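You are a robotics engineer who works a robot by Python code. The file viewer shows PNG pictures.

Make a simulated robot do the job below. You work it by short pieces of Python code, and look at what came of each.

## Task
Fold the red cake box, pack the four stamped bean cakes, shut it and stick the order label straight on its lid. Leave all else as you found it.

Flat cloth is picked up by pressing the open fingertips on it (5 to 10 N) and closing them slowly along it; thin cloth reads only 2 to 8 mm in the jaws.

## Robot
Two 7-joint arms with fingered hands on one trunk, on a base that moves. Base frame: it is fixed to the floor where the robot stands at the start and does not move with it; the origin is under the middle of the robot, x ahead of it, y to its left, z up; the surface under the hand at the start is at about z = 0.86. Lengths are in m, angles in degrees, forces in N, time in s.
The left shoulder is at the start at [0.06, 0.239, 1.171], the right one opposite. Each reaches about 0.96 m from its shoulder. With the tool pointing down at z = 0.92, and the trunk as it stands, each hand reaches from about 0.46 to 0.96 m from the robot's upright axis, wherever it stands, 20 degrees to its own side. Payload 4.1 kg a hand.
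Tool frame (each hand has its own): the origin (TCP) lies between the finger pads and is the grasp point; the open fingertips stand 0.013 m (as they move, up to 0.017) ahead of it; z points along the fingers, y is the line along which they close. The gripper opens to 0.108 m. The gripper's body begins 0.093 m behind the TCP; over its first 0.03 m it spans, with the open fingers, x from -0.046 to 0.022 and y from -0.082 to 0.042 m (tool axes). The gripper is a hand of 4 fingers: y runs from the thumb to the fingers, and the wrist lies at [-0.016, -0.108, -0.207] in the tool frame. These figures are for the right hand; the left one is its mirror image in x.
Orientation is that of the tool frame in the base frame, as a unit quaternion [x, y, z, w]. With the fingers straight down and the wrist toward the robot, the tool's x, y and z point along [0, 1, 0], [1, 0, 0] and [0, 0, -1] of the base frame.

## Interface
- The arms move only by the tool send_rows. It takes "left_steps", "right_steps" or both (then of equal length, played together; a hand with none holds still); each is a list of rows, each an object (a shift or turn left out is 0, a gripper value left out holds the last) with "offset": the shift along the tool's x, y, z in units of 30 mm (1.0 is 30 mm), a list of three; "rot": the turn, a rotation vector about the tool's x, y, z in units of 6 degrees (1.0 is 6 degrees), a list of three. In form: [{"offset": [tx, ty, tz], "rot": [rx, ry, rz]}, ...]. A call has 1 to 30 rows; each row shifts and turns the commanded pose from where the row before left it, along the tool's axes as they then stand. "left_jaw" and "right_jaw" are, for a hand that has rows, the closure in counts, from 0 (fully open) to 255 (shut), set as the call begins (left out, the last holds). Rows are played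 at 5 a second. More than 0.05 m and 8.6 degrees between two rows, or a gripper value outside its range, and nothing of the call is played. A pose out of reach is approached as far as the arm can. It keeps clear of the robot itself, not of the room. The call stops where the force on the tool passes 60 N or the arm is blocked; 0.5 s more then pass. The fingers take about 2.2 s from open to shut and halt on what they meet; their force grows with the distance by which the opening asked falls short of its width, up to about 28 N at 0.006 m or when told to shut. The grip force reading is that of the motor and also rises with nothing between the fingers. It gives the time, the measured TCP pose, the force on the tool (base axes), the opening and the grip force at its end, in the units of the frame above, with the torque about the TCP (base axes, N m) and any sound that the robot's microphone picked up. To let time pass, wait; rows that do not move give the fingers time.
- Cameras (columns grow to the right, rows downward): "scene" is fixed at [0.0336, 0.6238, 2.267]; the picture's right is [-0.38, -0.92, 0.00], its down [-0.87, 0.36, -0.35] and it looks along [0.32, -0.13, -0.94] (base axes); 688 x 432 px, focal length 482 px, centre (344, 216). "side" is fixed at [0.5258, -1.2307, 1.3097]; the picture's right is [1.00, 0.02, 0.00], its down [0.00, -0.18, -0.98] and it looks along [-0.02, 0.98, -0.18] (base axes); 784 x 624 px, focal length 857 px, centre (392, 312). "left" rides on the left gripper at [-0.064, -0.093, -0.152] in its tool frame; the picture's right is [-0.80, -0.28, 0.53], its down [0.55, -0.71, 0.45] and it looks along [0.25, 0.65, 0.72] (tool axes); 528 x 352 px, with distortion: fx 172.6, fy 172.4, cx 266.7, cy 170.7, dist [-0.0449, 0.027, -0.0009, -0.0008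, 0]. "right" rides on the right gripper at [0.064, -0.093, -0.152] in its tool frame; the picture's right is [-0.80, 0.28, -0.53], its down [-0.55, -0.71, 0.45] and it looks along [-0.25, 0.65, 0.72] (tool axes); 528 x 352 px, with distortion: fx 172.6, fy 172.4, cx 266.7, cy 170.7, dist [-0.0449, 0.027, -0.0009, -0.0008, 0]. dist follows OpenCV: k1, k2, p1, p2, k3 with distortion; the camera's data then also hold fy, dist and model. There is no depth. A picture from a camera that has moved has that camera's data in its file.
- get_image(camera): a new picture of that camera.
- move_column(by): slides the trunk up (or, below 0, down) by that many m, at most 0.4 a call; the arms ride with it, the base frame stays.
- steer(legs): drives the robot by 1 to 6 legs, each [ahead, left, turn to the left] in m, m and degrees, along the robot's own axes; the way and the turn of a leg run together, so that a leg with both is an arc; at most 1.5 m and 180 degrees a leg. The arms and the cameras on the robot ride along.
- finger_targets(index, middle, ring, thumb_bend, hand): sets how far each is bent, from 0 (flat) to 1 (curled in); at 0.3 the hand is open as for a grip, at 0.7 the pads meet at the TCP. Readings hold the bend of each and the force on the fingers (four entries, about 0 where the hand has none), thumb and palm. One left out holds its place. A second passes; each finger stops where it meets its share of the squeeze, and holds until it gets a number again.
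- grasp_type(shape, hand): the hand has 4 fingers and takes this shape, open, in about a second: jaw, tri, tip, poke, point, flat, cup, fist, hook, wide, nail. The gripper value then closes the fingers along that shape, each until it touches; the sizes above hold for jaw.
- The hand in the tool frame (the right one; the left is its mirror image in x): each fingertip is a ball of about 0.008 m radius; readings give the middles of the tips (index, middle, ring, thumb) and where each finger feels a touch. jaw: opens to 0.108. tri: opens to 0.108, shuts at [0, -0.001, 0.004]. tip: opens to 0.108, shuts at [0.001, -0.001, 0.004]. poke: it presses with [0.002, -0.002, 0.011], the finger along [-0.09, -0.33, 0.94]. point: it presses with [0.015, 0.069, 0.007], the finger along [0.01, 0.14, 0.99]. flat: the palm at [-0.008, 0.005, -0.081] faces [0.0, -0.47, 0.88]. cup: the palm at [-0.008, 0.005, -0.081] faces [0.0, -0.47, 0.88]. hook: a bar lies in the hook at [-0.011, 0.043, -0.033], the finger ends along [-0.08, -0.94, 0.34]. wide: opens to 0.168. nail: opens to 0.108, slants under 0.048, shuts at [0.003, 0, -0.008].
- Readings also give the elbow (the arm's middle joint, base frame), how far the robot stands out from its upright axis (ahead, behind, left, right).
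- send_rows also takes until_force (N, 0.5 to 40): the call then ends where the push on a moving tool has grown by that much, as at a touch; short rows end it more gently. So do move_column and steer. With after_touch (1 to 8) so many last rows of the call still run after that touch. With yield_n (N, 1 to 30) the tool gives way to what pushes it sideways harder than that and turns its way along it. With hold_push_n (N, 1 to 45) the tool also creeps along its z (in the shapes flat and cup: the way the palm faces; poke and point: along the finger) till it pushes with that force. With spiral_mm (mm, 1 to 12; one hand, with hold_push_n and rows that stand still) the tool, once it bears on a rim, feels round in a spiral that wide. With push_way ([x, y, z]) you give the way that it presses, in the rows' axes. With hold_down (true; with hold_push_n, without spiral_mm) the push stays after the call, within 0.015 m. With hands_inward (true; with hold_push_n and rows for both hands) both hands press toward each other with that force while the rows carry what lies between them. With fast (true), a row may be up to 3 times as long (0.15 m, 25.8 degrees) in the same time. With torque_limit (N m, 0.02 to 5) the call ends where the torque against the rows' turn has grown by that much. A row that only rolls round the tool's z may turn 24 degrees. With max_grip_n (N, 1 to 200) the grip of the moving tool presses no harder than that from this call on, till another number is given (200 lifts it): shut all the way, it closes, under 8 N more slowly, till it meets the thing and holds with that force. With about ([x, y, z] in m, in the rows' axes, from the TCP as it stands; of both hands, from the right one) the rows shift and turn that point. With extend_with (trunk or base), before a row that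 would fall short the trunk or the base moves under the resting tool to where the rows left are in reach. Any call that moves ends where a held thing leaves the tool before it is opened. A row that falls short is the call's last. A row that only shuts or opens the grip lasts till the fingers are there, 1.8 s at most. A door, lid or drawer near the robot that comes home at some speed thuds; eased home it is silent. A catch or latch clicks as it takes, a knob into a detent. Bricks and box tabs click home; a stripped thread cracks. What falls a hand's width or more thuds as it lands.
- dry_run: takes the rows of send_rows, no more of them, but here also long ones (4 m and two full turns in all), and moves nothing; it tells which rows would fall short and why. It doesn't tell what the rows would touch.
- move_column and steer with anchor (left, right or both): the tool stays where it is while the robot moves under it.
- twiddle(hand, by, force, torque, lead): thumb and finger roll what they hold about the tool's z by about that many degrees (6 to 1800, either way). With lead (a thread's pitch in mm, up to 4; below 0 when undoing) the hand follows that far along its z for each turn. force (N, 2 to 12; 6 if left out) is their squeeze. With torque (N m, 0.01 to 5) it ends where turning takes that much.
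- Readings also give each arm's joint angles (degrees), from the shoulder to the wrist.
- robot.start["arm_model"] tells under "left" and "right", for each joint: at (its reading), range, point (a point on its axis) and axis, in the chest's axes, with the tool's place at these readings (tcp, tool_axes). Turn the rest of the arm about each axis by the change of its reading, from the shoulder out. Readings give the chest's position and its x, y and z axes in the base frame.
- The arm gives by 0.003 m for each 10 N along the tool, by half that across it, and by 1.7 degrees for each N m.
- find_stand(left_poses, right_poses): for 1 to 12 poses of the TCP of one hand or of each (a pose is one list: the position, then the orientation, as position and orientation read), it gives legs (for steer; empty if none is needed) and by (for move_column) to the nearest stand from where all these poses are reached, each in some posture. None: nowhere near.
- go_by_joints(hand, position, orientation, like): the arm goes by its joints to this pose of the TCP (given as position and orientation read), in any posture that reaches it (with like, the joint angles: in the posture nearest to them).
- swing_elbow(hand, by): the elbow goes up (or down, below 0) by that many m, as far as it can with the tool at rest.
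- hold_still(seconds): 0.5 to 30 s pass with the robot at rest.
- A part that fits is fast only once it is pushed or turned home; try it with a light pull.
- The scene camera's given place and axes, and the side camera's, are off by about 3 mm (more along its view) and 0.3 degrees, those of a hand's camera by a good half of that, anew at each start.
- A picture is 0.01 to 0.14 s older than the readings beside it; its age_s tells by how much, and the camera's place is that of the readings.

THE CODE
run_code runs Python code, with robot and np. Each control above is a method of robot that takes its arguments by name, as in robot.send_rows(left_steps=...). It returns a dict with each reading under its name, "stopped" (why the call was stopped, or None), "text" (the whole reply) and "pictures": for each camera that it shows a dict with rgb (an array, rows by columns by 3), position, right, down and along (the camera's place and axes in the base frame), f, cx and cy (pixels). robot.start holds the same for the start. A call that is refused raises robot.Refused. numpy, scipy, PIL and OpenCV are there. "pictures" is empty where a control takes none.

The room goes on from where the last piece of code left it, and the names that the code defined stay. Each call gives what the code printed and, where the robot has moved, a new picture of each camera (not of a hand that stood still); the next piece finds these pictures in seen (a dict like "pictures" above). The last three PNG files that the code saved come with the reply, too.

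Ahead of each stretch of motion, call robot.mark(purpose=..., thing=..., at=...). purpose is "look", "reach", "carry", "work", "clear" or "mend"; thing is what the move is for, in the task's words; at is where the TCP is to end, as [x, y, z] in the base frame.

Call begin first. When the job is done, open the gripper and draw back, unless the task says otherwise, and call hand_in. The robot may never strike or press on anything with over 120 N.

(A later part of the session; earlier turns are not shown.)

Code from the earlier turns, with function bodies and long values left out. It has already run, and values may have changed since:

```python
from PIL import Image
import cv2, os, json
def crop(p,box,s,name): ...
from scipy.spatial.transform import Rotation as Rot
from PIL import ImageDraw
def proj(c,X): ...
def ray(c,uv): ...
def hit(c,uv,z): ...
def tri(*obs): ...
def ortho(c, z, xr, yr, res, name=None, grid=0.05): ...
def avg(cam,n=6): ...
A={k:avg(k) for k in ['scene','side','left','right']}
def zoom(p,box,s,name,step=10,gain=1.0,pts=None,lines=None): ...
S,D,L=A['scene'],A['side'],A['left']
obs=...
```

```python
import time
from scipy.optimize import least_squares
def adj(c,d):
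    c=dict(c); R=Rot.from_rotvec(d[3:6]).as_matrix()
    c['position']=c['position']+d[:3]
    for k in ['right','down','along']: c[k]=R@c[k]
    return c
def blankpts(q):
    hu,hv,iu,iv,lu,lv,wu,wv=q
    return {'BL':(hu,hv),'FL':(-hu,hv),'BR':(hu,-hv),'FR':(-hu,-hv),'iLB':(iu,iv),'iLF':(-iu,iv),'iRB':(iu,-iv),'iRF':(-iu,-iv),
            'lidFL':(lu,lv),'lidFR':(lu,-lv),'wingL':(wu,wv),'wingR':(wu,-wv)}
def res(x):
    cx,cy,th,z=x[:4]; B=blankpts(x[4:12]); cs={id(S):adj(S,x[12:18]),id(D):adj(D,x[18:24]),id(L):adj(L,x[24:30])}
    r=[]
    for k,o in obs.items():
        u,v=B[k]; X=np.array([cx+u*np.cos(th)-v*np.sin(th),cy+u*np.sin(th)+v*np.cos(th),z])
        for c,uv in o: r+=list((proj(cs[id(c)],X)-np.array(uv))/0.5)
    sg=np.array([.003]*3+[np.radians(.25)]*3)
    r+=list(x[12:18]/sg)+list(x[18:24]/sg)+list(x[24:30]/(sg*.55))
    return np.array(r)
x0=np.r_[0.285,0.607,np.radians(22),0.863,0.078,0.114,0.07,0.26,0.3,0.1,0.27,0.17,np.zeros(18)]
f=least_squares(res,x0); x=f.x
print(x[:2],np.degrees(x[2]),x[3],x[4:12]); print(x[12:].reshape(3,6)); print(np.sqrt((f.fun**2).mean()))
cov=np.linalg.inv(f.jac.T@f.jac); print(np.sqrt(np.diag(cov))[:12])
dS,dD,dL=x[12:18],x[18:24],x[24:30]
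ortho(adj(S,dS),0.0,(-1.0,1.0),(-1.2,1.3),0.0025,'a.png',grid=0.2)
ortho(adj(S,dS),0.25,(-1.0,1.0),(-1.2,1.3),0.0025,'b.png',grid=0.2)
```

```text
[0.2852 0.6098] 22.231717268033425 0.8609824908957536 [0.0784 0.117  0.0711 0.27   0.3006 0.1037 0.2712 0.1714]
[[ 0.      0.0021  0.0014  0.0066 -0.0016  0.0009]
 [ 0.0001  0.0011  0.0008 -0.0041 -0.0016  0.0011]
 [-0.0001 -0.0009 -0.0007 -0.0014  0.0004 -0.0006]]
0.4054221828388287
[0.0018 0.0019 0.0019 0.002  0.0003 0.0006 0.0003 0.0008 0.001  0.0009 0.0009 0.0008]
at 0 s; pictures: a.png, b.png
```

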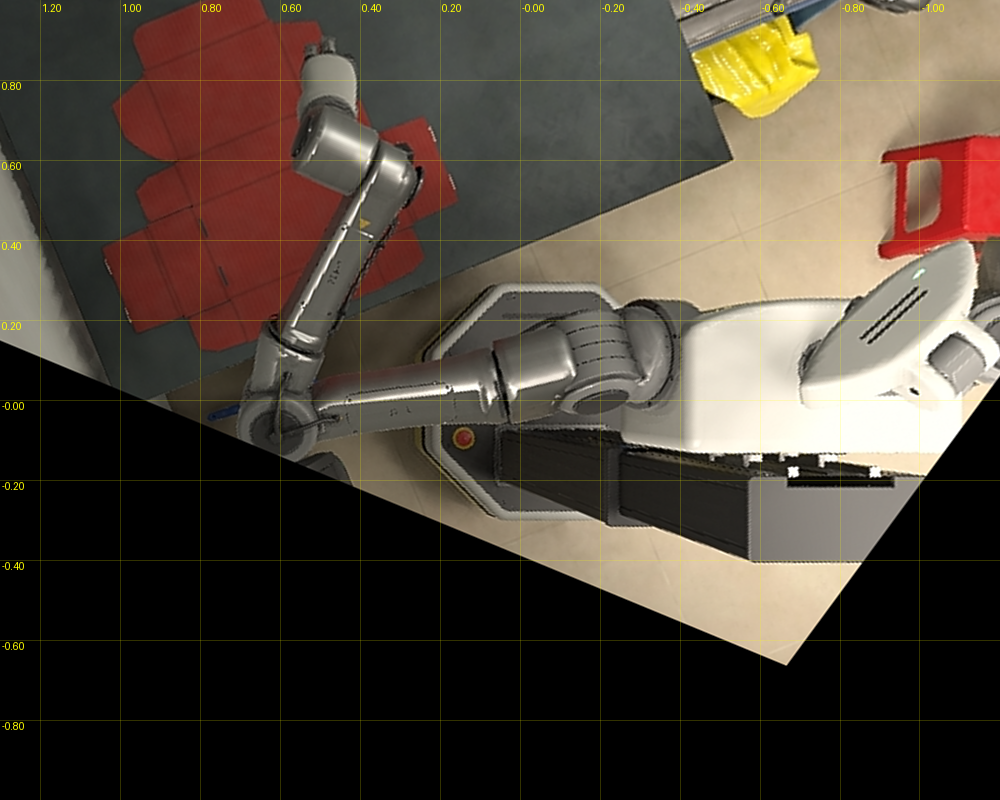

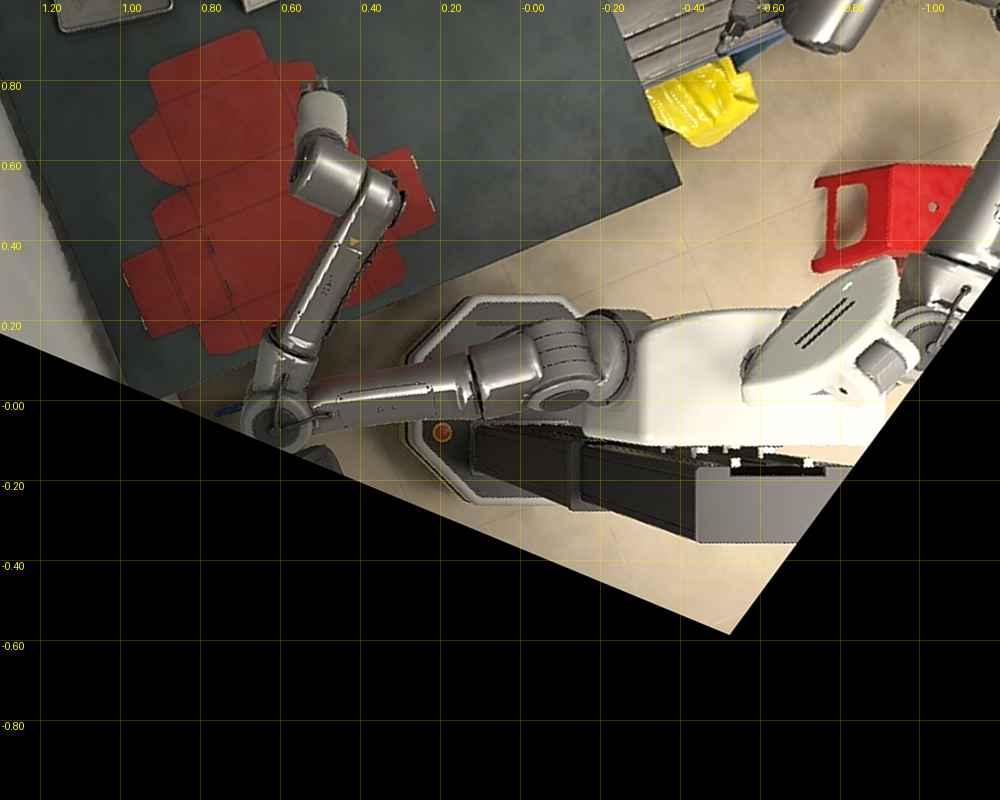

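```python
TH=np.radians(22.23); C0=np.array([0.2852,0.6098,0.0]); RT=Rot.from_euler('z',TH).as_matrix()
def T2B(p): return np.asarray(p,float)@RT.T+C0
def B2T(p): return (np.asarray(p,float)-C0)@RT
def camT(c,d=None):
    c=adj(c,d) if d is not None else dict(c)
    c['position']=B2T(c['position'])
    for k in ['right','down','along']: c[k]=c[k]@RT
    return c
ST,DT,LT=camT(S,dS),camT(D,dD),camT(L,dL)
def br(c,g):
    c=dict(c); c['rgb']=np.clip(c['rgb']*float(g),0,255).astype(np.uint8); return c
ortho(br(ST,1.6),0.861,(-0.2,0.4),(-0.3,0.36),0.0005,'a.png',grid=0.02)
ortho(br(ST,1.4),0.861,(-0.3,0.85),(-0.8,0.45),0.001,'b.png',grid=0.05)
ortho(br(LT,1.4),0.861,(-0.14,0.4),(-0.3,0.22),0.0005,'c.png',grid=0.02)
print(B2T([0,0,0]))
```

```text
[-0.4947 -0.4566  0.    ]
at 0 s; pictures: a.png, b.png, c.png
```

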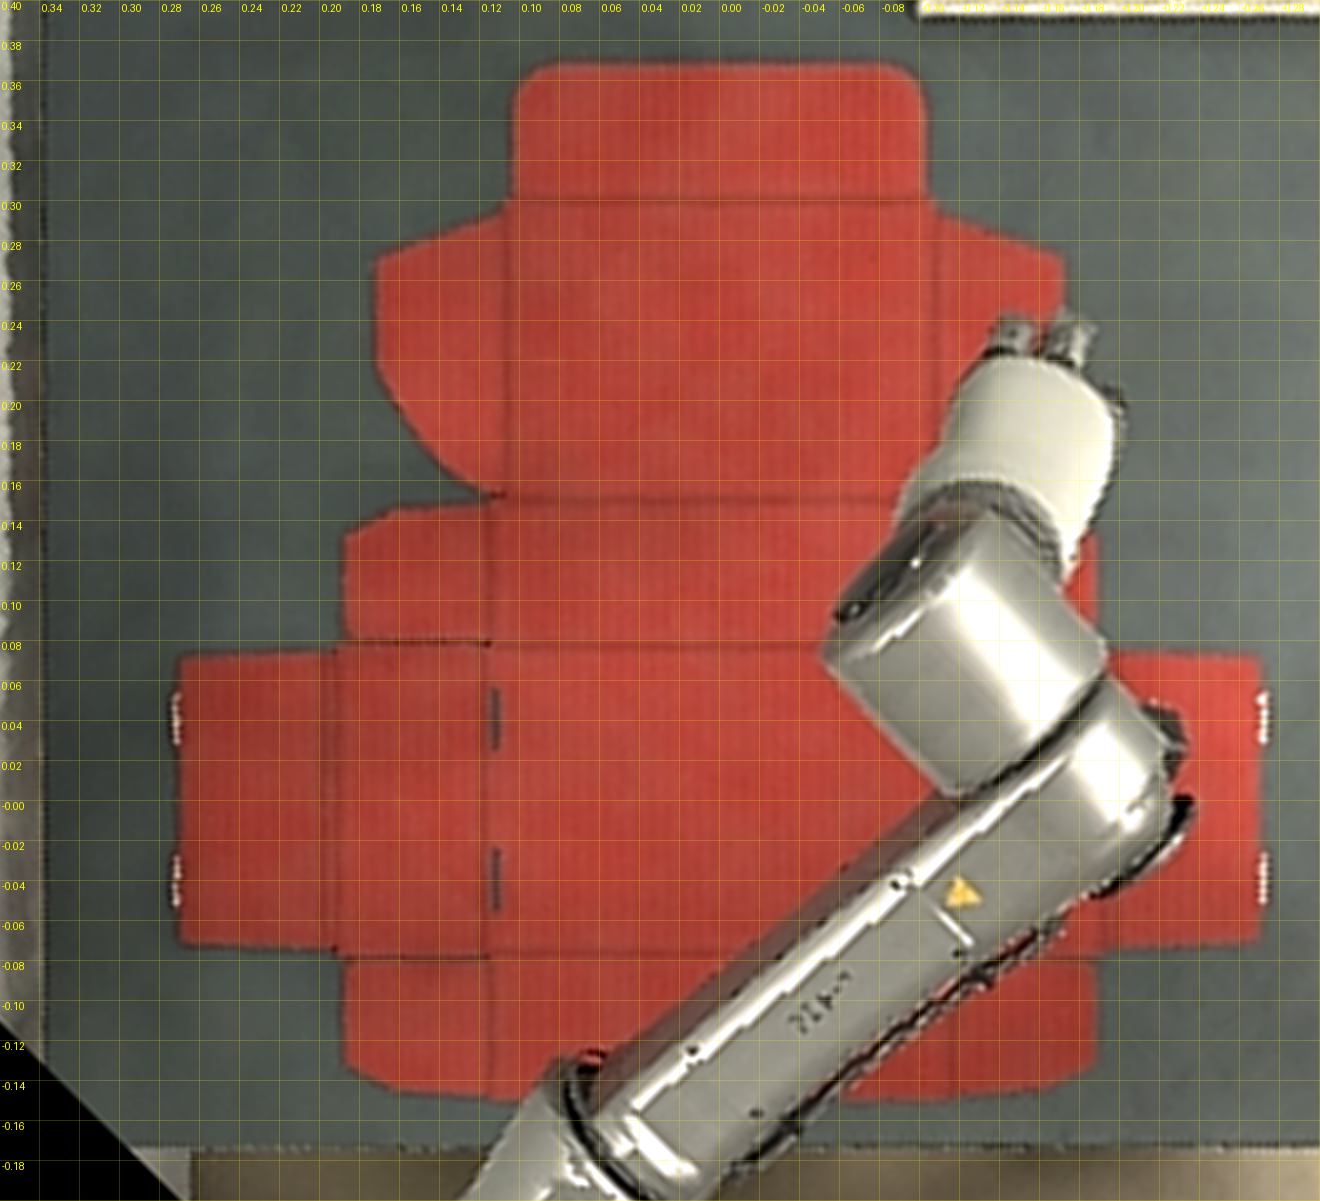

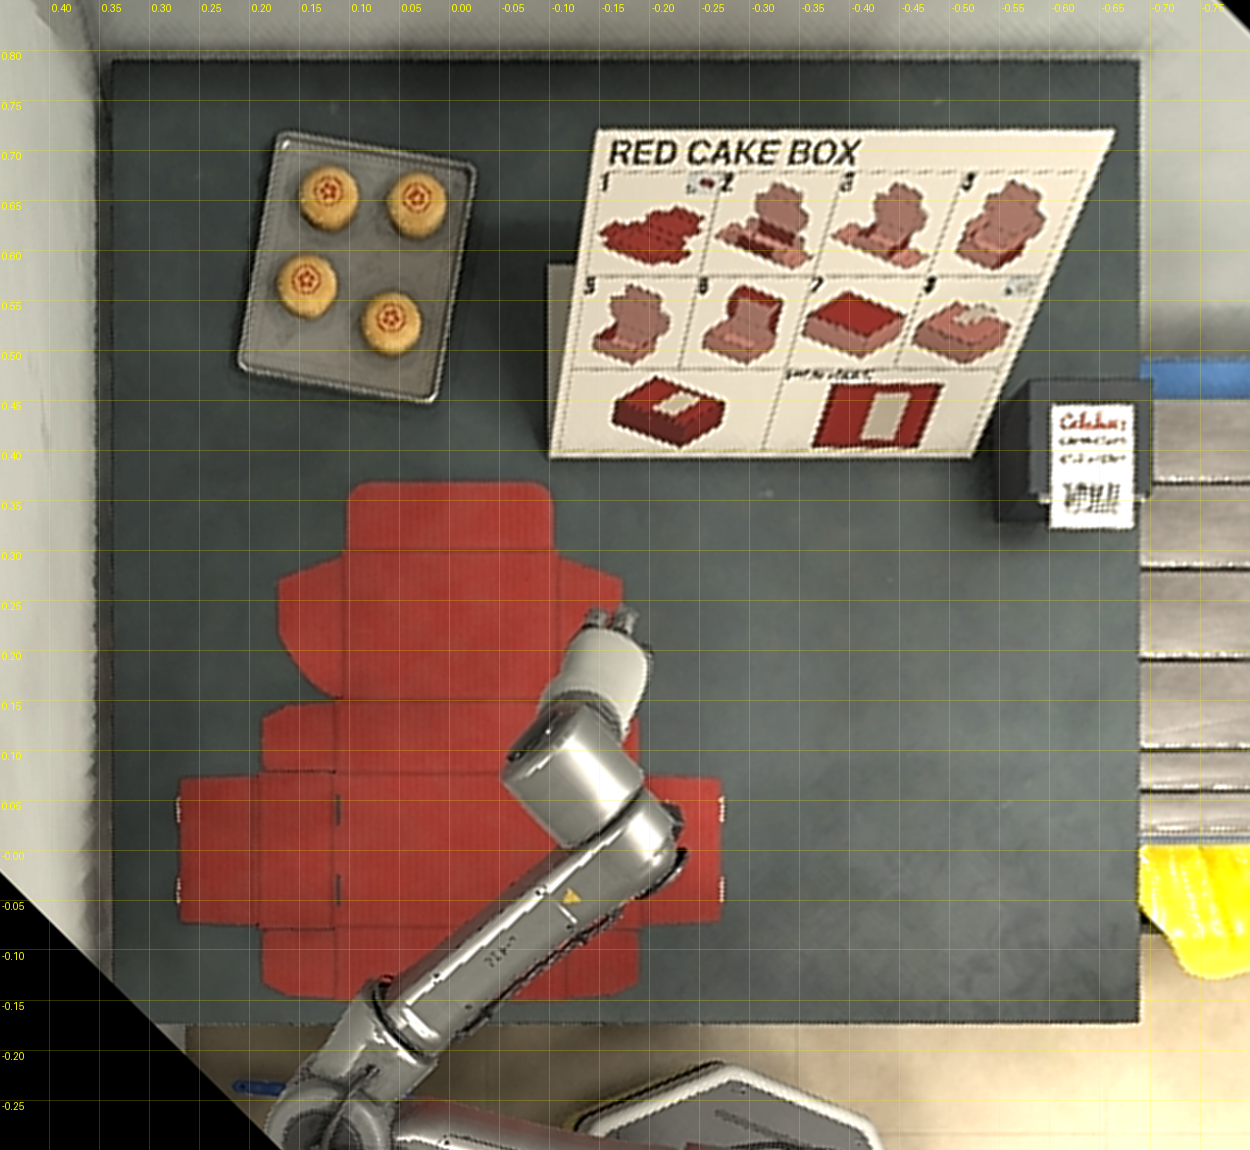

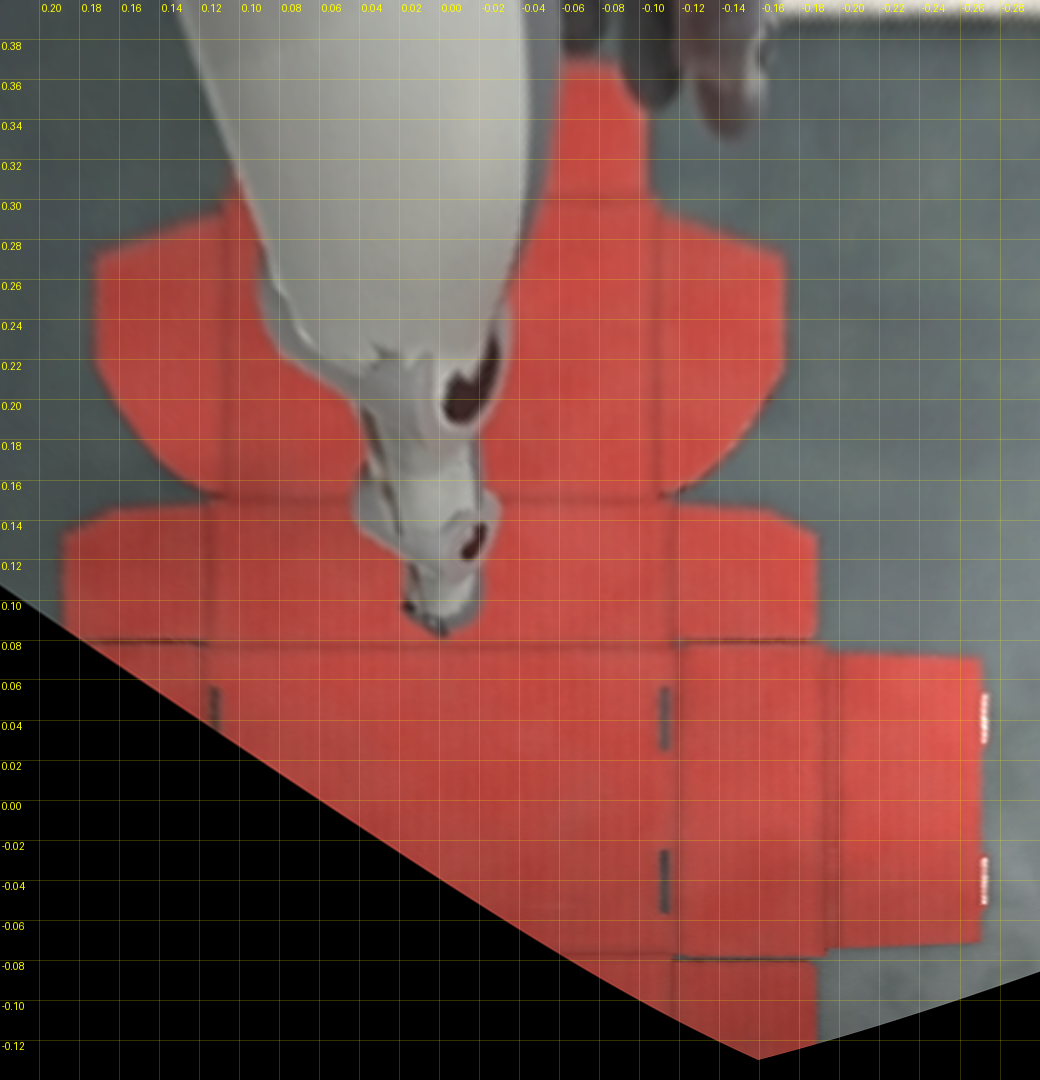

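```python
st=robot.start
def pose(r,h): return np.array(r[h+'_position']),Rot.from_quat(r[h+'_orientation']).as_matrix()
Dc=adj(D,dD)
p,R=pose(st,'right')
lines=[]
for y in np.arange(-0.14,0.121,0.02): lines.append([p+R@np.array([0,y,z]) for z in (-0.26,0.02)])
for z in np.arange(-0.26,0.021,0.02): lines.append([p+R@np.array([0,y,z]) for y in (-0.14,0.12)])
zoom(Dc,(330,45,520,290),4.5,'a.png',gain=1.3,lines=lines,pts=[p+R@np.array(t) for t in st['right_fingertips']]+[p,p+R@np.array([-0.016,-0.108,-0.207])])
zoom(Dc,(370,180,500,285),10,'b.png',gain=1.6,pts=[p+R@np.array(t) for t in st['right_fingertips']]+[p])
zoom(A['right'],(220,100,400,300),5,'c.png',gain=1.8,step=20)
```

```text
at 0 s; pictures: a.png, b.png, c.png
```

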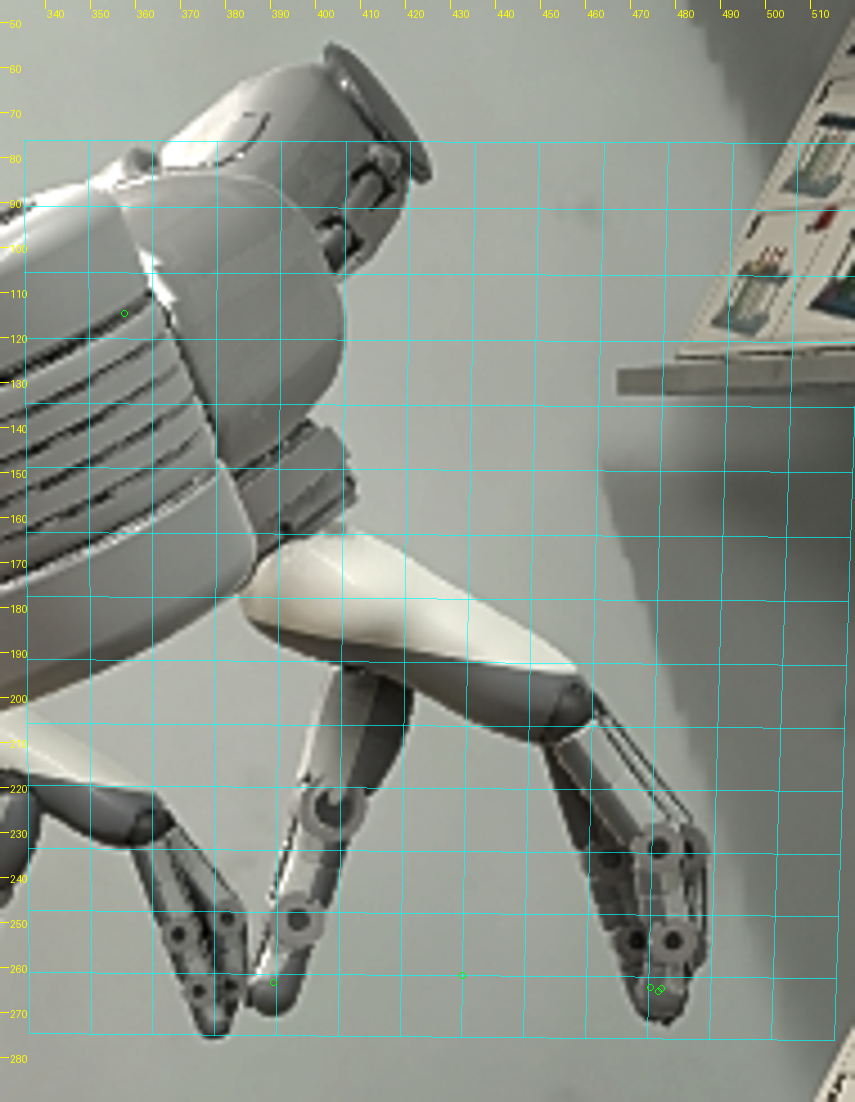

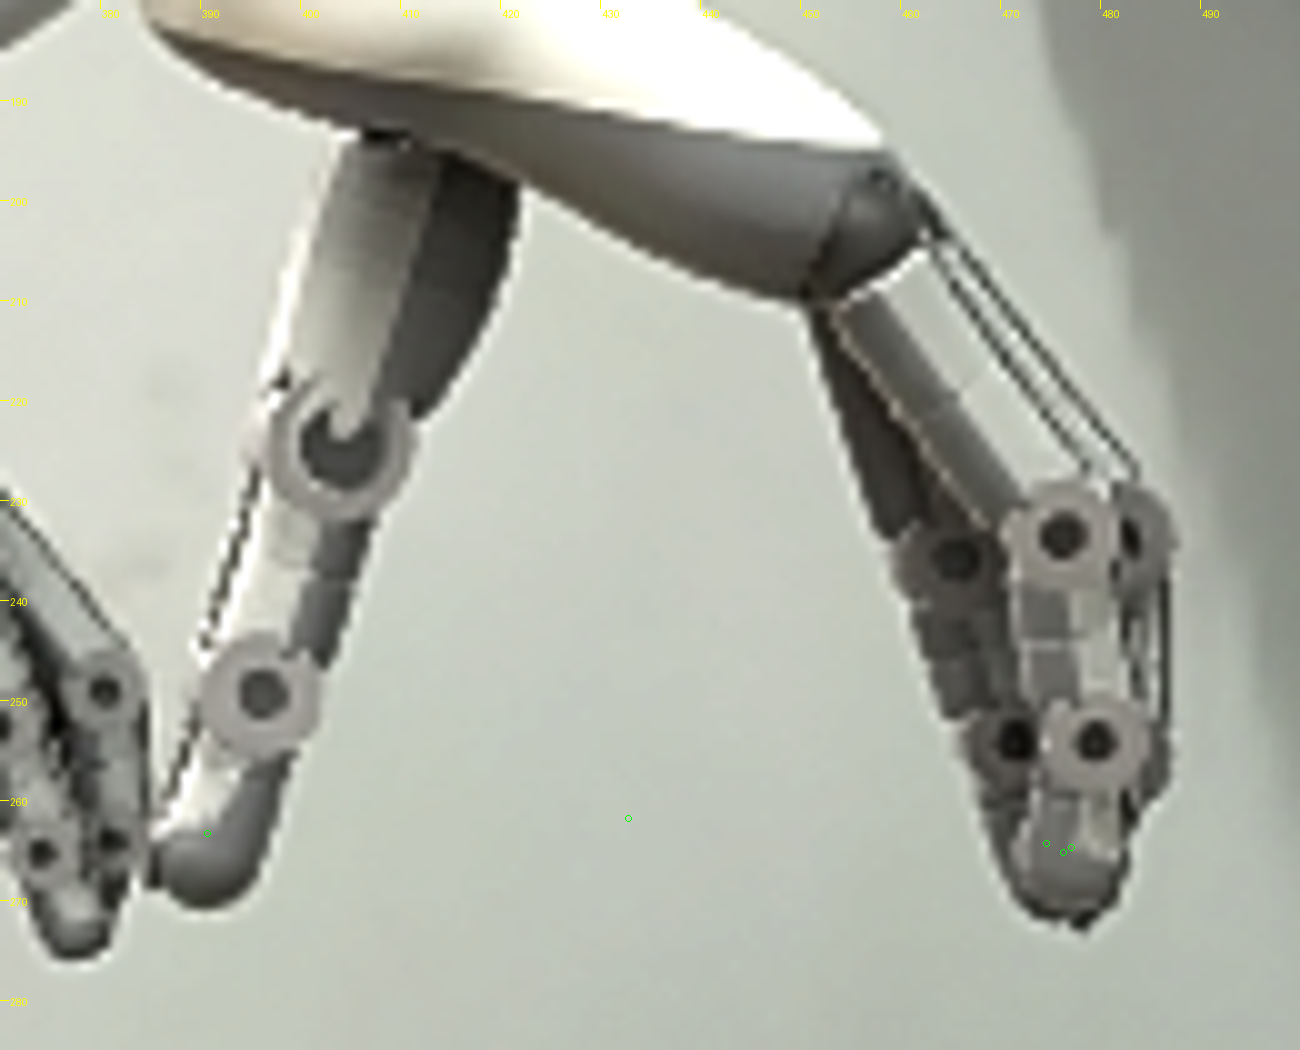

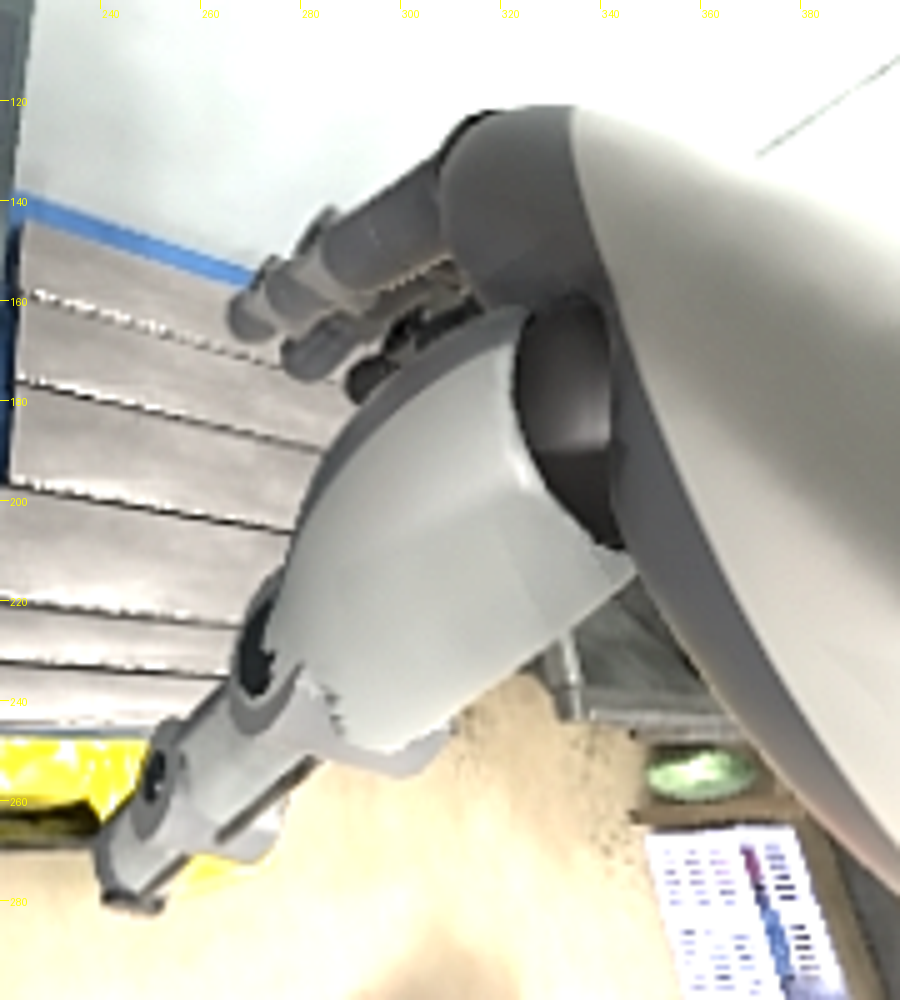

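```python
AM=st['arm_model']
def rotm(a,t):
    K=np.array([[0,-a[2],a[1]],[a[2],0,-a[0]],[-a[1],a[0],0]]); return np.eye(3)+np.sin(t)*K+(1-np.cos(t))*K@K
MOD={}
for h in ('left','right'):
    m=AM[h]; ax=np.array(m['axis']); ax/=np.linalg.norm(ax,axis=1)[:,None]
    MOD[h]=dict(at=np.array(m['at']),pt=np.array(m['point']),ax=ax,tcp=np.array(m['tcp']),R=Rot.from_matrix(np.array(m['tool_axes']).T).as_matrix(),rng=np.array(m['range']))
def fk(h,q):
    m=MOD[h]; R=np.eye(3); t=np.zeros(3); pts=[]; axs=[]
    for i in range(7):
        pts.append(R@m['pt'][i]+t); axs.append(R@m['ax'][i])
        Ri=rotm(m['ax'][i],np.radians(q[i]-m['at'][i])); ti=m['pt'][i]-Ri@m['pt'][i]
        t=R@ti+t; R=R@Ri
    return R@m['tcp']+t,R@m['R'],np.array(pts),np.array(axs)
def ik(h,p,R,q0,it=60,cen=0.0):
    m=MOD[h]; q=np.array(q0,float); lo,hi=m['rng'].T; mid=(lo+hi)/2; half=(hi-lo)/2
    for k in range(it):
        pp,RR,pts,axs=fk(h,q)
        e=np.r_[p-pp,0.3*Rot.from_matrix(R@RR.T).as_rotvec()]
        J=np.vstack([np.cross(axs,pp-pts).T,0.3*axs.T])
        w=np.ones(7)
        for _ in range(3):
            Jw=J*w; Ji=Jw.T@np.linalg.inv(Jw@Jw.T+2e-4*np.eye(6)); dq=Ji@e
            if cen and k<it-8: dq+=(np.diag(w)-Ji@Jw)@(-cen*((q-mid)/half)**5)
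            bad=((q<=lo+1e-6)&(dq<0))|((q>=hi-1e-6)&(dq>0))
            if not bad.any(): break
            w[bad]=0
        s=np.abs(dq).max(); dq*=min(1,0.25/max(s,1e-9))
        q=np.clip(q+np.degrees(dq),lo,hi)
        if np.linalg.norm(e)<2e-4 and not cen: break
    pp,RR,pts,axs=fk(h,q)
    return q,np.linalg.norm(np.r_[p-pp,0.3*Rot.from_matrix(R@RR.T).as_rotvec()]),pts
for h in MOD:
    p,R,pts,axs=fk(h,st[h+'_joint angles']); print(h,p+np.array(st['chest position']),pts[3]+np.array(st['chest position']), R.T@(pts[5]-p), R.T@axs[6])
for h in ('left','right'):
    s=1 if h=='left' else -1
    p,R,pts,axs=fk(h,[0,0,0,0,0,0,0]); print(pts,axs)
# rectify the card
cS=[(203.0,124.0),(315.0,35.5),(350.5,115.5),(256.3,196.8)]
cD=[(538.0,236.2),(659.3,257.4),None,(478.0,353.5)]
for a,b in zip(cS,cD):
    if b: print(tri((ST,a),(DT,b)))
H=cv2.getPerspectiveTransform(np.float32([[0,0],[1260,0],[1260,900],[0,900]]),np.float32(cS)-0.5)
Image.fromarray(cv2.warpPerspective(A['scene']['rgb'],H,(1260,900),flags=cv2.INTER_CUBIC|cv2.WARP_INVERSE_MAP)).save('a.png')
zoom(A['right'],(0,0,240,150),5,'b.png',gain=1.3,step=20)
```

```text
left [0.3992 0.5407 1.0765] [-0.0021  0.6127  1.111 ] [ 0.0162 -0.1082 -0.207 ] [-0.     -0.6019 -0.7986]
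right [0.5599 0.0058 1.1581] [ 0.4389 -0.3398  1.3183] [-0.0162 -0.1081 -0.207 ] [-0.0001  0.6018  0.7986]
[[ 0.0666  0.1634  0.0008]
 [ 0.0667  0.237   0.001 ]
 [ 0.067   0.2372 -0.1139]
 [ 0.0994  0.2377 -0.3819]
 [ 0.0682  0.2379 -0.4876]
 [ 0.0689  0.3034 -0.712 ]
 [ 0.069   0.3036 -0.767 ]] [[ 0.0009 -0.9548 -0.2973]
 [ 1.      0.      0.0029]
 [-0.0029 -0.0018  1.    ]
 [ 0.0001 -1.     -0.0018]
 [-0.0031 -0.0017  1.    ]
 [ 0.0001 -1.     -0.0017]
 [-0.0031 -0.0017  1.    ]]
[[ 0.0666 -0.1679  0.0002]
 [ 0.0666 -0.2415 -0.    ]
 [ 0.0669 -0.2413 -0.1148]
 [ 0.0992 -0.2408 -0.3827]
 [ 0.0679 -0.2405 -0.4885]
 [ 0.0685 -0.3052 -0.7131]
 [ 0.0687 -0.3052 -0.7681]] [[-0.0008 -0.9559  0.2937]
 [-1.     -0.     -0.0028]
 [ 0.0028  0.002  -1.    ]
 [ 0.     -1.     -0.002 ]
 [ 0.0027  0.002  -1.    ]
 [ 0.     -1.     -0.002 ]
 [ 0.0027  0.002  -1.    ]]
(array([ 0.5403, -0.098 ,  1.1264]), [0.000562029238614091, 0.0005620292386137355])
(array([ 0.5423, -0.5208,  1.1251]), [2.9742951949444976e-05, 2.9742951949289427e-05])
(array([ 0.392 , -0.0991,  0.8647]), [0.0009074958871850238, 0.0009074958871850518])
at 0 s; pictures: a.png, b.png
```

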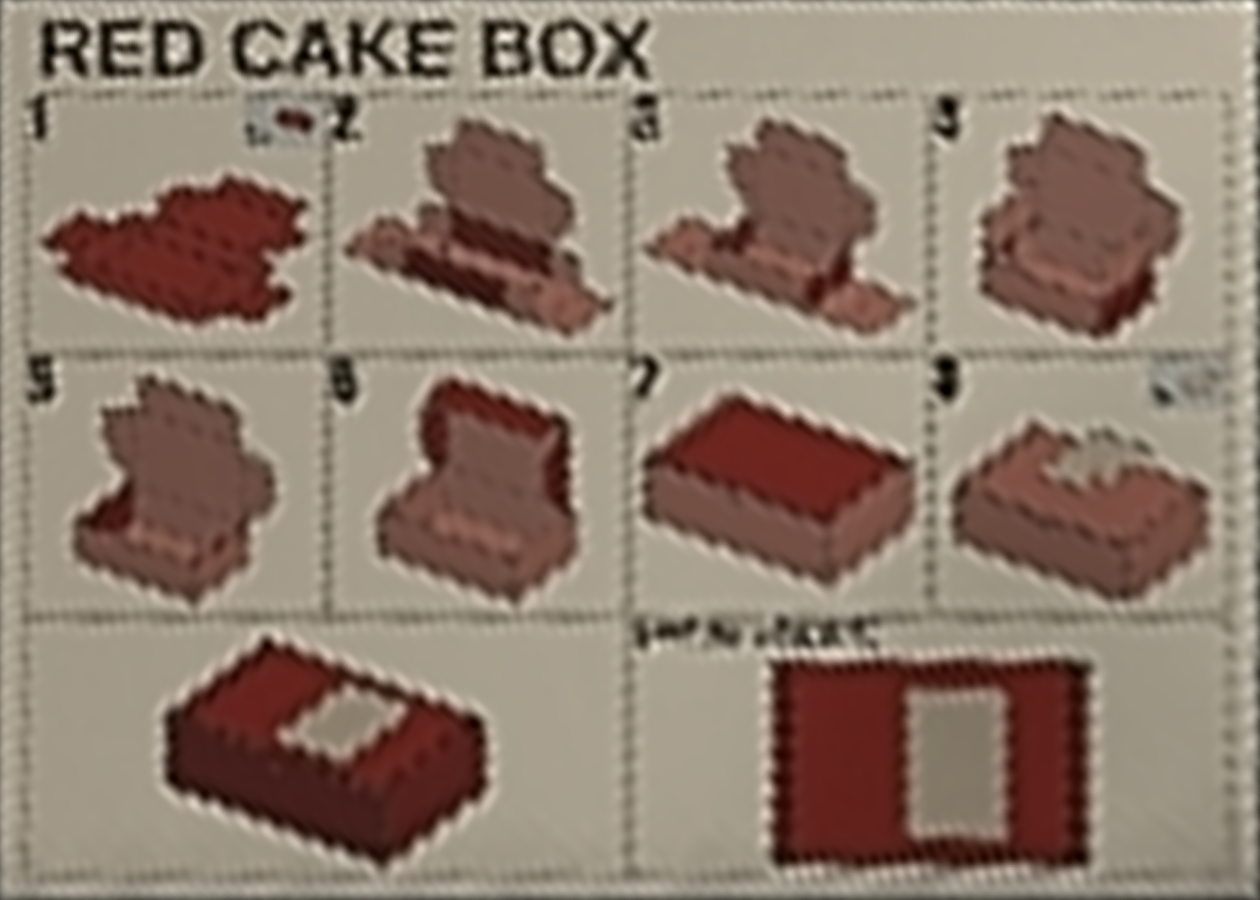

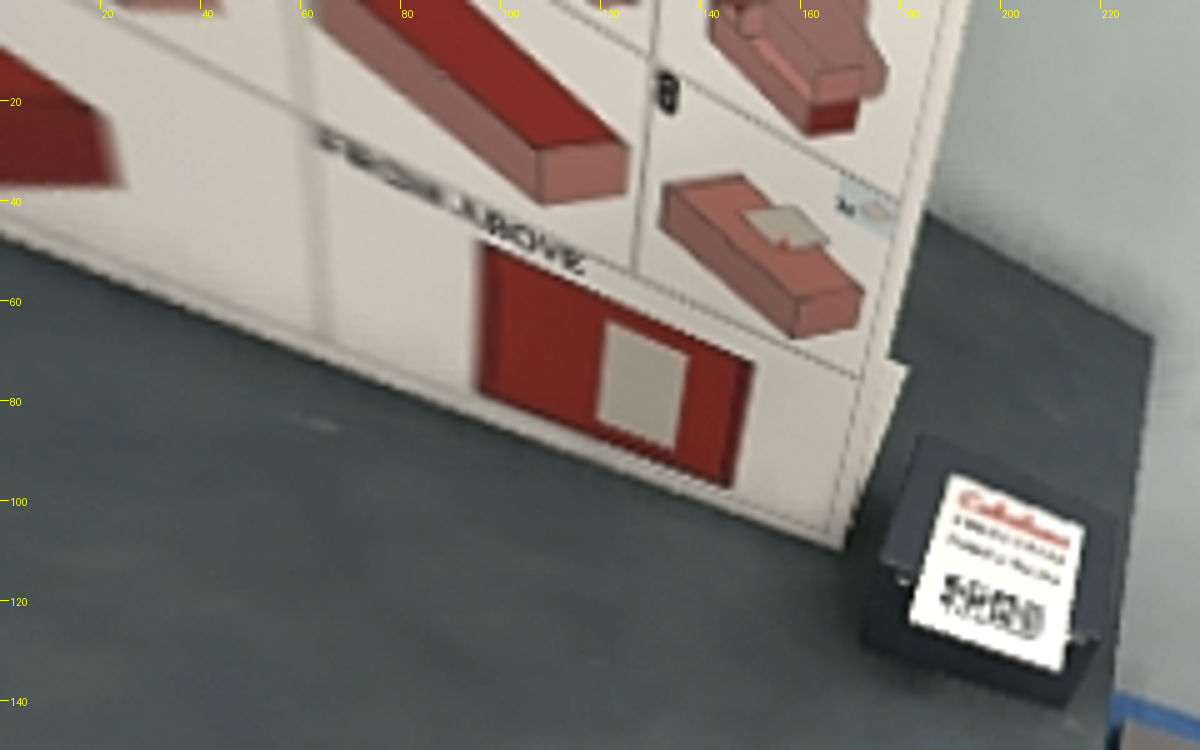

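```python
R0=np.array([[0,1,0],[1,0,0],[0,0,-1.]])
def ori(psi,phi=0,rho=0):
    # psi: heading of tool y (T frame); phi: fingers lean toward +y; rho: turn about the horizontal y heading
    return Rot.from_euler('z',psi,degrees=True).as_matrix()@R0@Rot.from_euler('y',rho,degrees=True).as_matrix()@Rot.from_euler('x',-phi,degrees=True).as_matrix()
tests=[('front',(-0.15,-0.02,0.01),0,20),('front2',(-0.05,-0.02,0.06),0,0),('hold',(0,-0.04,0.01),70,0),('flap',(0,-0.26,0.01),90,20),('flap2',(0,-0.12,0.15),90,0),('flap3',(0,-0.1,0.03),90,-20),
       ('ear',(0.14,-0.16,0.01),0,-10),('ear2',(0.03,-0.12,0.05),90,0),('lid',(0.36,0,0.01),0,0),('over',(0,0.1,0.03),70,10)]
for d in (0.5,0.58,0.66):
  for up in (0,0.1,0.2):
    for h in ('left','right'):
        s=1 if h=='right' else -1
        q=np.array(st[h+'_joint angles']); out=[]
        q,e,pts=ik(h,np.array([0.5,-s*0.2,-0.15]),ori(s*30),q,80,0.3)
        for n,p,psi,phi in tests:
            qq,e,pts=ik(h,np.array([d+p[0],s*p[1],0.86+p[2]-1.168-up]),ori(s*psi,phi),q,80,0.3)
            lo,hi=MOD[h]['rng'].T; mg=np.minimum(qq-lo,hi-qq)
            out.append('%s:%s%d(j%d) e%.2f/%.2f'%(n,'!' if e>0.002 else '',mg.min(),mg.argmin()+1,abs(pts[3][1]),pts[3][2]+1.168+up))
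        print(d,up,h[0],' '.join(out))
```

```text
0.5 0 l front:!0(j1) e0.48/1.34 front2:!0(j1) e0.47/1.35 hold:!0(j1) e0.47/1.35 flap:!0(j1) e0.49/1.34 flap2:!0(j1) e0.47/1.35 flap3:!0(j1) e0.47/1.35 ear:!0(j1) e0.47/1.35 ear2:!0(j1) e0.48/1.35 lid:!0(j1) e0.47/1.35 over:!0(j1) e0.47/1.35
0.5 0 r front:7(j4) e0.02/1.30 front2:17(j4) e0.28/1.33 hold:!0(j7) e0.40/1.29 flap:4(j5) e0.49/1.31 flap2:0(j3) e0.31/1.48 flap3:!0(j3) e0.24/1.44 ear:51(j4) e0.44/1.22 ear2:1(j3) e0.30/1.41 lid:14(j4) e0.17/1.14 over:38(j4) e0.30/1.29
0.5 0.1 l front:!0(j1) e0.48/1.44 front2:!0(j1) e0.48/1.45 hold:!0(j1) e0.48/1.45 flap:!0(j1) e0.49/1.44 flap2:!0(j1) e0.48/1.45 flap3:!0(j1) e0.47/1.45 ear:!0(j1) e0.48/1.44 ear2:!0(j1) e0.47/1.45 lid:!0(j1) e0.48/1.45 over:!0(j1) e0.47/1.45
0.5 0.1 r front:7(j2) e0.00/1.28 front2:21(j4) e0.26/1.34 hold:23(j3) e0.34/1.35 flap:7(j5) e0.48/1.33 flap2:1(j3) e0.31/1.52 flap3:0(j3) e0.16/1.45 ear:46(j5) e0.42/1.27 ear2:4(j3) e0.30/1.43 lid:!0(j4) e0.13/1.18 over:31(j5) e0.31/1.27
0.5 0.2 l front:!0(j1) e0.49/1.54 front2:!0(j1) e0.48/1.54 hold:!0(j1) e0.48/1.55 flap:!0(j1) e0.49/1.54 flap2:!0(j1) e0.48/1.55 flap3:!0(j1) e0.48/1.54 ear:!0(j1) e0.48/1.54 ear2:!0(j1) e0.48/1.54 lid:!0(j1) e0.48/1.54 over:!0(j1) e0.47/1.55
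0.5 0.2 r front:8(j2) e0.04/1.28 front2:19(j5) e0.24/1.36 hold:28(j3) e0.34/1.35 flap:9(j5) e0.46/1.34 flap2:5(j3) e0.32/1.53 flap3:0(j3) e0.16/1.45 ear:40(j5) e0.39/1.30 ear2:7(j3) e0.30/1.43 lid:!0(j5) e0.16/1.21 over:25(j5) e0.30/1.28
0.58 0 l front:!0(j1) e0.48/1.34 front2:!0(j1) e0.47/1.35 hold:!0(j1) e0.47/1.35 flap:!0(j1) e0.48/1.34 flap2:!0(j1) e0.47/1.35 flap3:!0(j1) e0.47/1.35 ear:!0(j1) e0.47/1.35 ear2:!0(j1) e0.48/1.35 lid:!0(j1) e0.47/1.35 over:!0(j1) e0.47/1.35
0.58 0 r front:12(j4) e0.07/1.32 front2:29(j4) e0.32/1.30 hold:!0(j7) e0.37/1.31 flap:6(j5) e0.45/1.29 flap2:0(j3) e0.29/1.45 flap3:!0(j3) e0.18/1.40 ear:42(j7) e0.40/1.21 ear2:0(j3) e0.27/1.38 lid:!0(j5) e0.14/1.15 over:!0(j7) e0.34/1.20
0.58 0.1 l front:!0(j1) e0.48/1.44 front2:!0(j1) e0.48/1.45 hold:!0(j1) e0.48/1.45 flap:!0(j1) e0.49/1.44 flap2:!0(j1) e0.48/1.45 flap3:!0(j1) e0.47/1.45 ear:!0(j1) e0.48/1.45 ear2:!0(j1) e0.47/1.45 lid:!0(j1) e0.48/1.45 over:!0(j1) e0.47/1.45
0.58 0.1 r front:18(j3) e0.06/1.31 front2:31(j5) e0.30/1.32 hold:10(j3) e0.26/1.38 flap:9(j5) e0.44/1.31 flap2:0(j3) e0.28/1.49 flap3:!0(j3) e0.18/1.42 ear:44(j7) e0.38/1.25 ear2:2(j3) e0.27/1.40 lid:!0(j5) e0.16/1.16 over:!0(j7) e0.29/1.28
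0.58 0.2 l front:!0(j1) e0.49/1.54 front2:!0(j1) e0.48/1.54 hold:!0(j1) e0.48/1.55 flap:!0(j1) e0.49/1.54 flap2:!0(j1) e0.47/1.55 flap3:!0(j1) e0.48/1.55 ear:!0(j1) e0.48/1.54 ear2:!0(j1) e0.48/1.54 lid:!0(j1) e0.48/1.54 over:!0(j1) e0.47/1.55
0.58 0.2 r front:12(j5) e0.09/1.31 front2:21(j5) e0.28/1.35 hold:12(j3) e0.26/1.38 flap:11(j5) e0.41/1.31 flap2:2(j3) e0.28/1.51 flap3:!0(j3) e0.18/1.43 ear:42(j7) e0.35/1.28 ear2:4(j3) e0.27/1.41 lid:!0(j4) e0.13/1.25 over:26(j3) e0.22/1.34
0.66 0 l front:!0(j1) e0.48/1.35 front2:!0(j1) e0.47/1.35 hold:!0(j1) e0.47/1.35 flap:!0(j1) e0.48/1.34 flap2:!0(j1) e0.47/1.35 flap3:!0(j1) e0.47/1.35 ear:!0(j1) e0.47/1.35 ear2:!0(j1) e0.47/1.35 lid:!0(j1) e0.47/1.35 over:!0(j1) e0.47/1.35
0.66 0 r front:20(j4) e0.18/1.31 front2:43(j4) e0.33/1.28 hold:!0(j7) e0.36/1.29 flap:8(j5) e0.41/1.25 flap2:0(j3) e0.26/1.41 flap3:!0(j3) e0.19/1.36 ear:24(j7) e0.35/1.17 ear2:1(j3) e0.25/1.33 lid:!0(j5) e0.16/1.11 over:!0(j7) e0.33/1.20
0.66 0.1 l front:!0(j1) e0.48/1.44 front2:!0(j1) e0.47/1.45 hold:!0(j1) e0.47/1.45 flap:!0(j1) e0.48/1.44 flap2:!0(j1) e0.48/1.45 flap3:!0(j1) e0.47/1.45 ear:!0(j1) e0.48/1.44 ear2:!0(j1) e0.47/1.45 lid:!0(j1) e0.48/1.45 over:!0(j1) e0.47/1.45
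0.66 0.1 r front:14(j5) e0.14/1.32 front2:35(j5) e0.31/1.31 hold:!0(j7) e0.32/1.34 flap:10(j5) e0.39/1.26 flap2:0(j3) e0.26/1.45 flap3:!0(j3) e0.19/1.38 ear:21(j7) e0.32/1.21 ear2:2(j3) e0.25/1.35 lid:!0(j4) e0.13/1.19 over:!0(j7) e0.27/1.29
0.66 0.2 l front:!0(j1) e0.48/1.54 front2:!0(j1) e0.48/1.54 hold:!0(j1) e0.48/1.55 flap:!0(j1) e0.48/1.54 flap2:!0(j1) e0.48/1.54 flap3:!0(j1) e0.48/1.55 ear:!0(j1) e0.48/1.54 ear2:!0(j1) e0.48/1.54 lid:!0(j1) e0.48/1.55 over:!0(j1) e0.47/1.55
0.66 0.2 r front:8(j5) e0.14/1.33 front2:26(j5) e0.29/1.34 hold:5(j3) e0.21/1.36 flap:10(j5) e0.33/1.23 flap2:2(j3) e0.26/1.47 flap3:!0(j3) e0.19/1.40 ear:6(j7) e0.26/1.23 ear2:2(j3) e0.24/1.36 lid:!0(j5) e0.15/1.22 over:13(j3) e0.16/1.34
at 0 s; pictures: none, as the robot has not moved
```

```python
rng=np.random.default_rng(0)
def postures(h,p,R,n=40):
    lo,hi=MOD[h]['rng'].T; out=[]
    for i in range(n):
        q0=lo+(hi-lo)*rng.uniform(0.15,0.85,7)
        q,e,pts=ik(h,p,R,q0,40)
        if e<1e-3: out.append((np.minimum(q-lo,hi-q).min(),q,pts[3]))
    out.sort(key=lambda a:-a[0]); return out
t0=time.time()
d,up=0.58,0.1
for n,p,psi,phi in tests:
    o=postures('right',np.array([d+p[0],p[1],0.86+p[2]-1.168-up]),ori(psi,phi),60)
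    print(n)
    for sg in (1,-1):
        oo=[a for a in o if a[1][5]*sg>0 and a[2][1]<-0.25]
        for a in oo[:2]: print('   ',round(a[0]),a[1].round(0),a[2].round(2))
print(time.time()-t0)
```

```text
front
    4 [  25.   25.  -61.  134.  160.  101. -115.] [ 0.25 -0.37 -0.32]
    2 [  30.   27.  -65.  134.  162.  104. -109.] [ 0.28 -0.37 -0.3 ]
    23 [ -5.   6. -57. 121. -46. -77.  51.] [ 0.05 -0.25 -0.38]
    23 [ -5.   6. -57. 121. -46. -77.  51.] [ 0.05 -0.25 -0.38]
front2
    34 [ 100.   29. -111.  110. -130.   64.  -61.] [ 0.46 -0.27  0.1 ]
    31 [  91.   33. -101.  111. -133.   72.  -69.] [ 0.46 -0.31  0.05]
    20 [ 57.  34. -81. 124.  23. -95.  99.] [ 0.4  -0.38 -0.15]
    20 [ 60.  35. -84. 124.  24. -94. 102.] [ 0.41 -0.38 -0.14]
hold
    26 [  28.   10.   -8.   88. -136.   89.  133.] [ 0.28 -0.28 -0.32]
    23 [  87.   42. -124.   92.  -29.    5.  119.] [ 0.45 -0.38  0.03]
    37 [ 37.  31. -46. 107.  56. -68.  -9.] [ 0.33 -0.39 -0.25]
    37 [ 38.  32. -47. 107.  56. -67.  -8.] [ 0.33 -0.39 -0.25]
flap
    59 [ 49.  62. -80.  72. -24.  56.  67.] [ 0.31 -0.53 -0.1 ]
    57 [ 54.  63. -90.  74. -16.  54.  63.] [ 0.32 -0.53 -0.08]
    43 [ 30.  51. -28.  88. 111. -72. -72.] [ 0.26 -0.51 -0.2 ]
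    41 [ 37.  58. -43.  87. 123. -63. -78.] [ 0.28 -0.53 -0.15]
flap2
    54 [ 78.  59. -89.  90. -53.  47. 117.] [ 0.39 -0.48  0.02]
    52 [ 74.  58. -82.  90. -58.  51. 120.] [ 0.39 -0.48  0.  ]
    34 [ 91.  60. -97. 110. 121. -37. -40.] [ 0.39 -0.46  0.09]
    33 [ 86.  61. -90. 111. 115. -40. -37.] [ 0.39 -0.47  0.07]
flap3
    39 [  85.   42. -108.   81.  -65.   43.  132.] [ 0.45 -0.37  0.02]
    36 [ 77.  43. -93.  81. -77.  53. 136.] [ 0.44 -0.39 -0.02]
    40 [ 58.  41. -66. 104.  75. -73. -20.] [ 0.4  -0.41 -0.12]
    40 [ 60.  42. -68. 104.  76. -71. -19.] [ 0.4  -0.41 -0.11]
ear
    44 [  76.   42.  -90.   67. -109.   49. -128.] [ 0.44 -0.39 -0.03]
    43 [  74.   42.  -86.   67. -111.   51. -129.] [ 0.43 -0.39 -0.04]
    56 [ 67.  43. -85.  88.  50. -58.  74.] [ 0.42 -0.41 -0.08]
    56 [ 67.  43. -86.  88.  50. -58.  74.] [ 0.42 -0.41 -0.08]
ear2
    62 [ 66.  50. -83.  77. -58.  49. 110.] [ 0.4  -0.45 -0.06]
    61 [ 65.  50. -81.  77. -60.  50. 111.] [ 0.39 -0.45 -0.07]
    45 [ 47.  43. -47.  99.  86. -69. -39.] [ 0.36 -0.44 -0.16]
    45 [ 48.  43. -48.  99.  87. -68. -38.] [ 0.36 -0.45 -0.16]
lid
over
    28 [  34.    7.  -23.   83. -131.   70.  144.] [ 0.31 -0.25 -0.3 ]
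    24 [  37.   13.  -31.   82. -125.   65.  148.] [ 0.33 -0.28 -0.28]
    43 [ 72.  33. -96. 101.  39. -23.  42.] [ 0.44 -0.35 -0.08]
    42 [ 67.  33. -89. 102.  44. -29.  32.] [ 0.43 -0.35 -0.11]
10.681321382522583
at 0 s; pictures: none, as the robot has not moved
```

```python
zoom(A['scene'],(115,145,225,255),9,'a.png',gain=1.5)
zoom(A['side'],(0,380,420,624),3,'b.png',gain=1.8,step=20)
zoom(A['scene'],(270,330,520,432),5,'c.png',gain=2.2)
cakes=[hit(ST,uv,0.888) for uv in [(150.3,186.8),(172.9,171.3),(161.3,209.6),(190.1,200.7)]]
print(np.array(cakes))
def poseB(p,R): return list(T2B(p))+list(Rot.from_matrix(RT@R).as_quat())
for phi in (0,20,40):
    try:
        r=robot.find_stand(left_poses=[poseB([c[0],c[1],0.88],ori(10,phi)) for c in cakes]); print(phi,r['text'])
    except Exception as e: print(phi,e)
```

```text
[[0.6413 0.1182 0.888 ]
 [0.634  0.0348 0.888 ]
 [0.5553 0.1404 0.888 ]
 [0.5159 0.0589 0.888 ]]
0 legs: [[0.225, 0.225, 0.0]]
by: 0.0
20 legs: [[0.225, 0.225, 0.0]]
by: 0.0
40 legs: [[0.225, 0.225, 0.0]]
by: 0.0
at 0 s; pictures: scene, side, a.png, b.png, c.png
```

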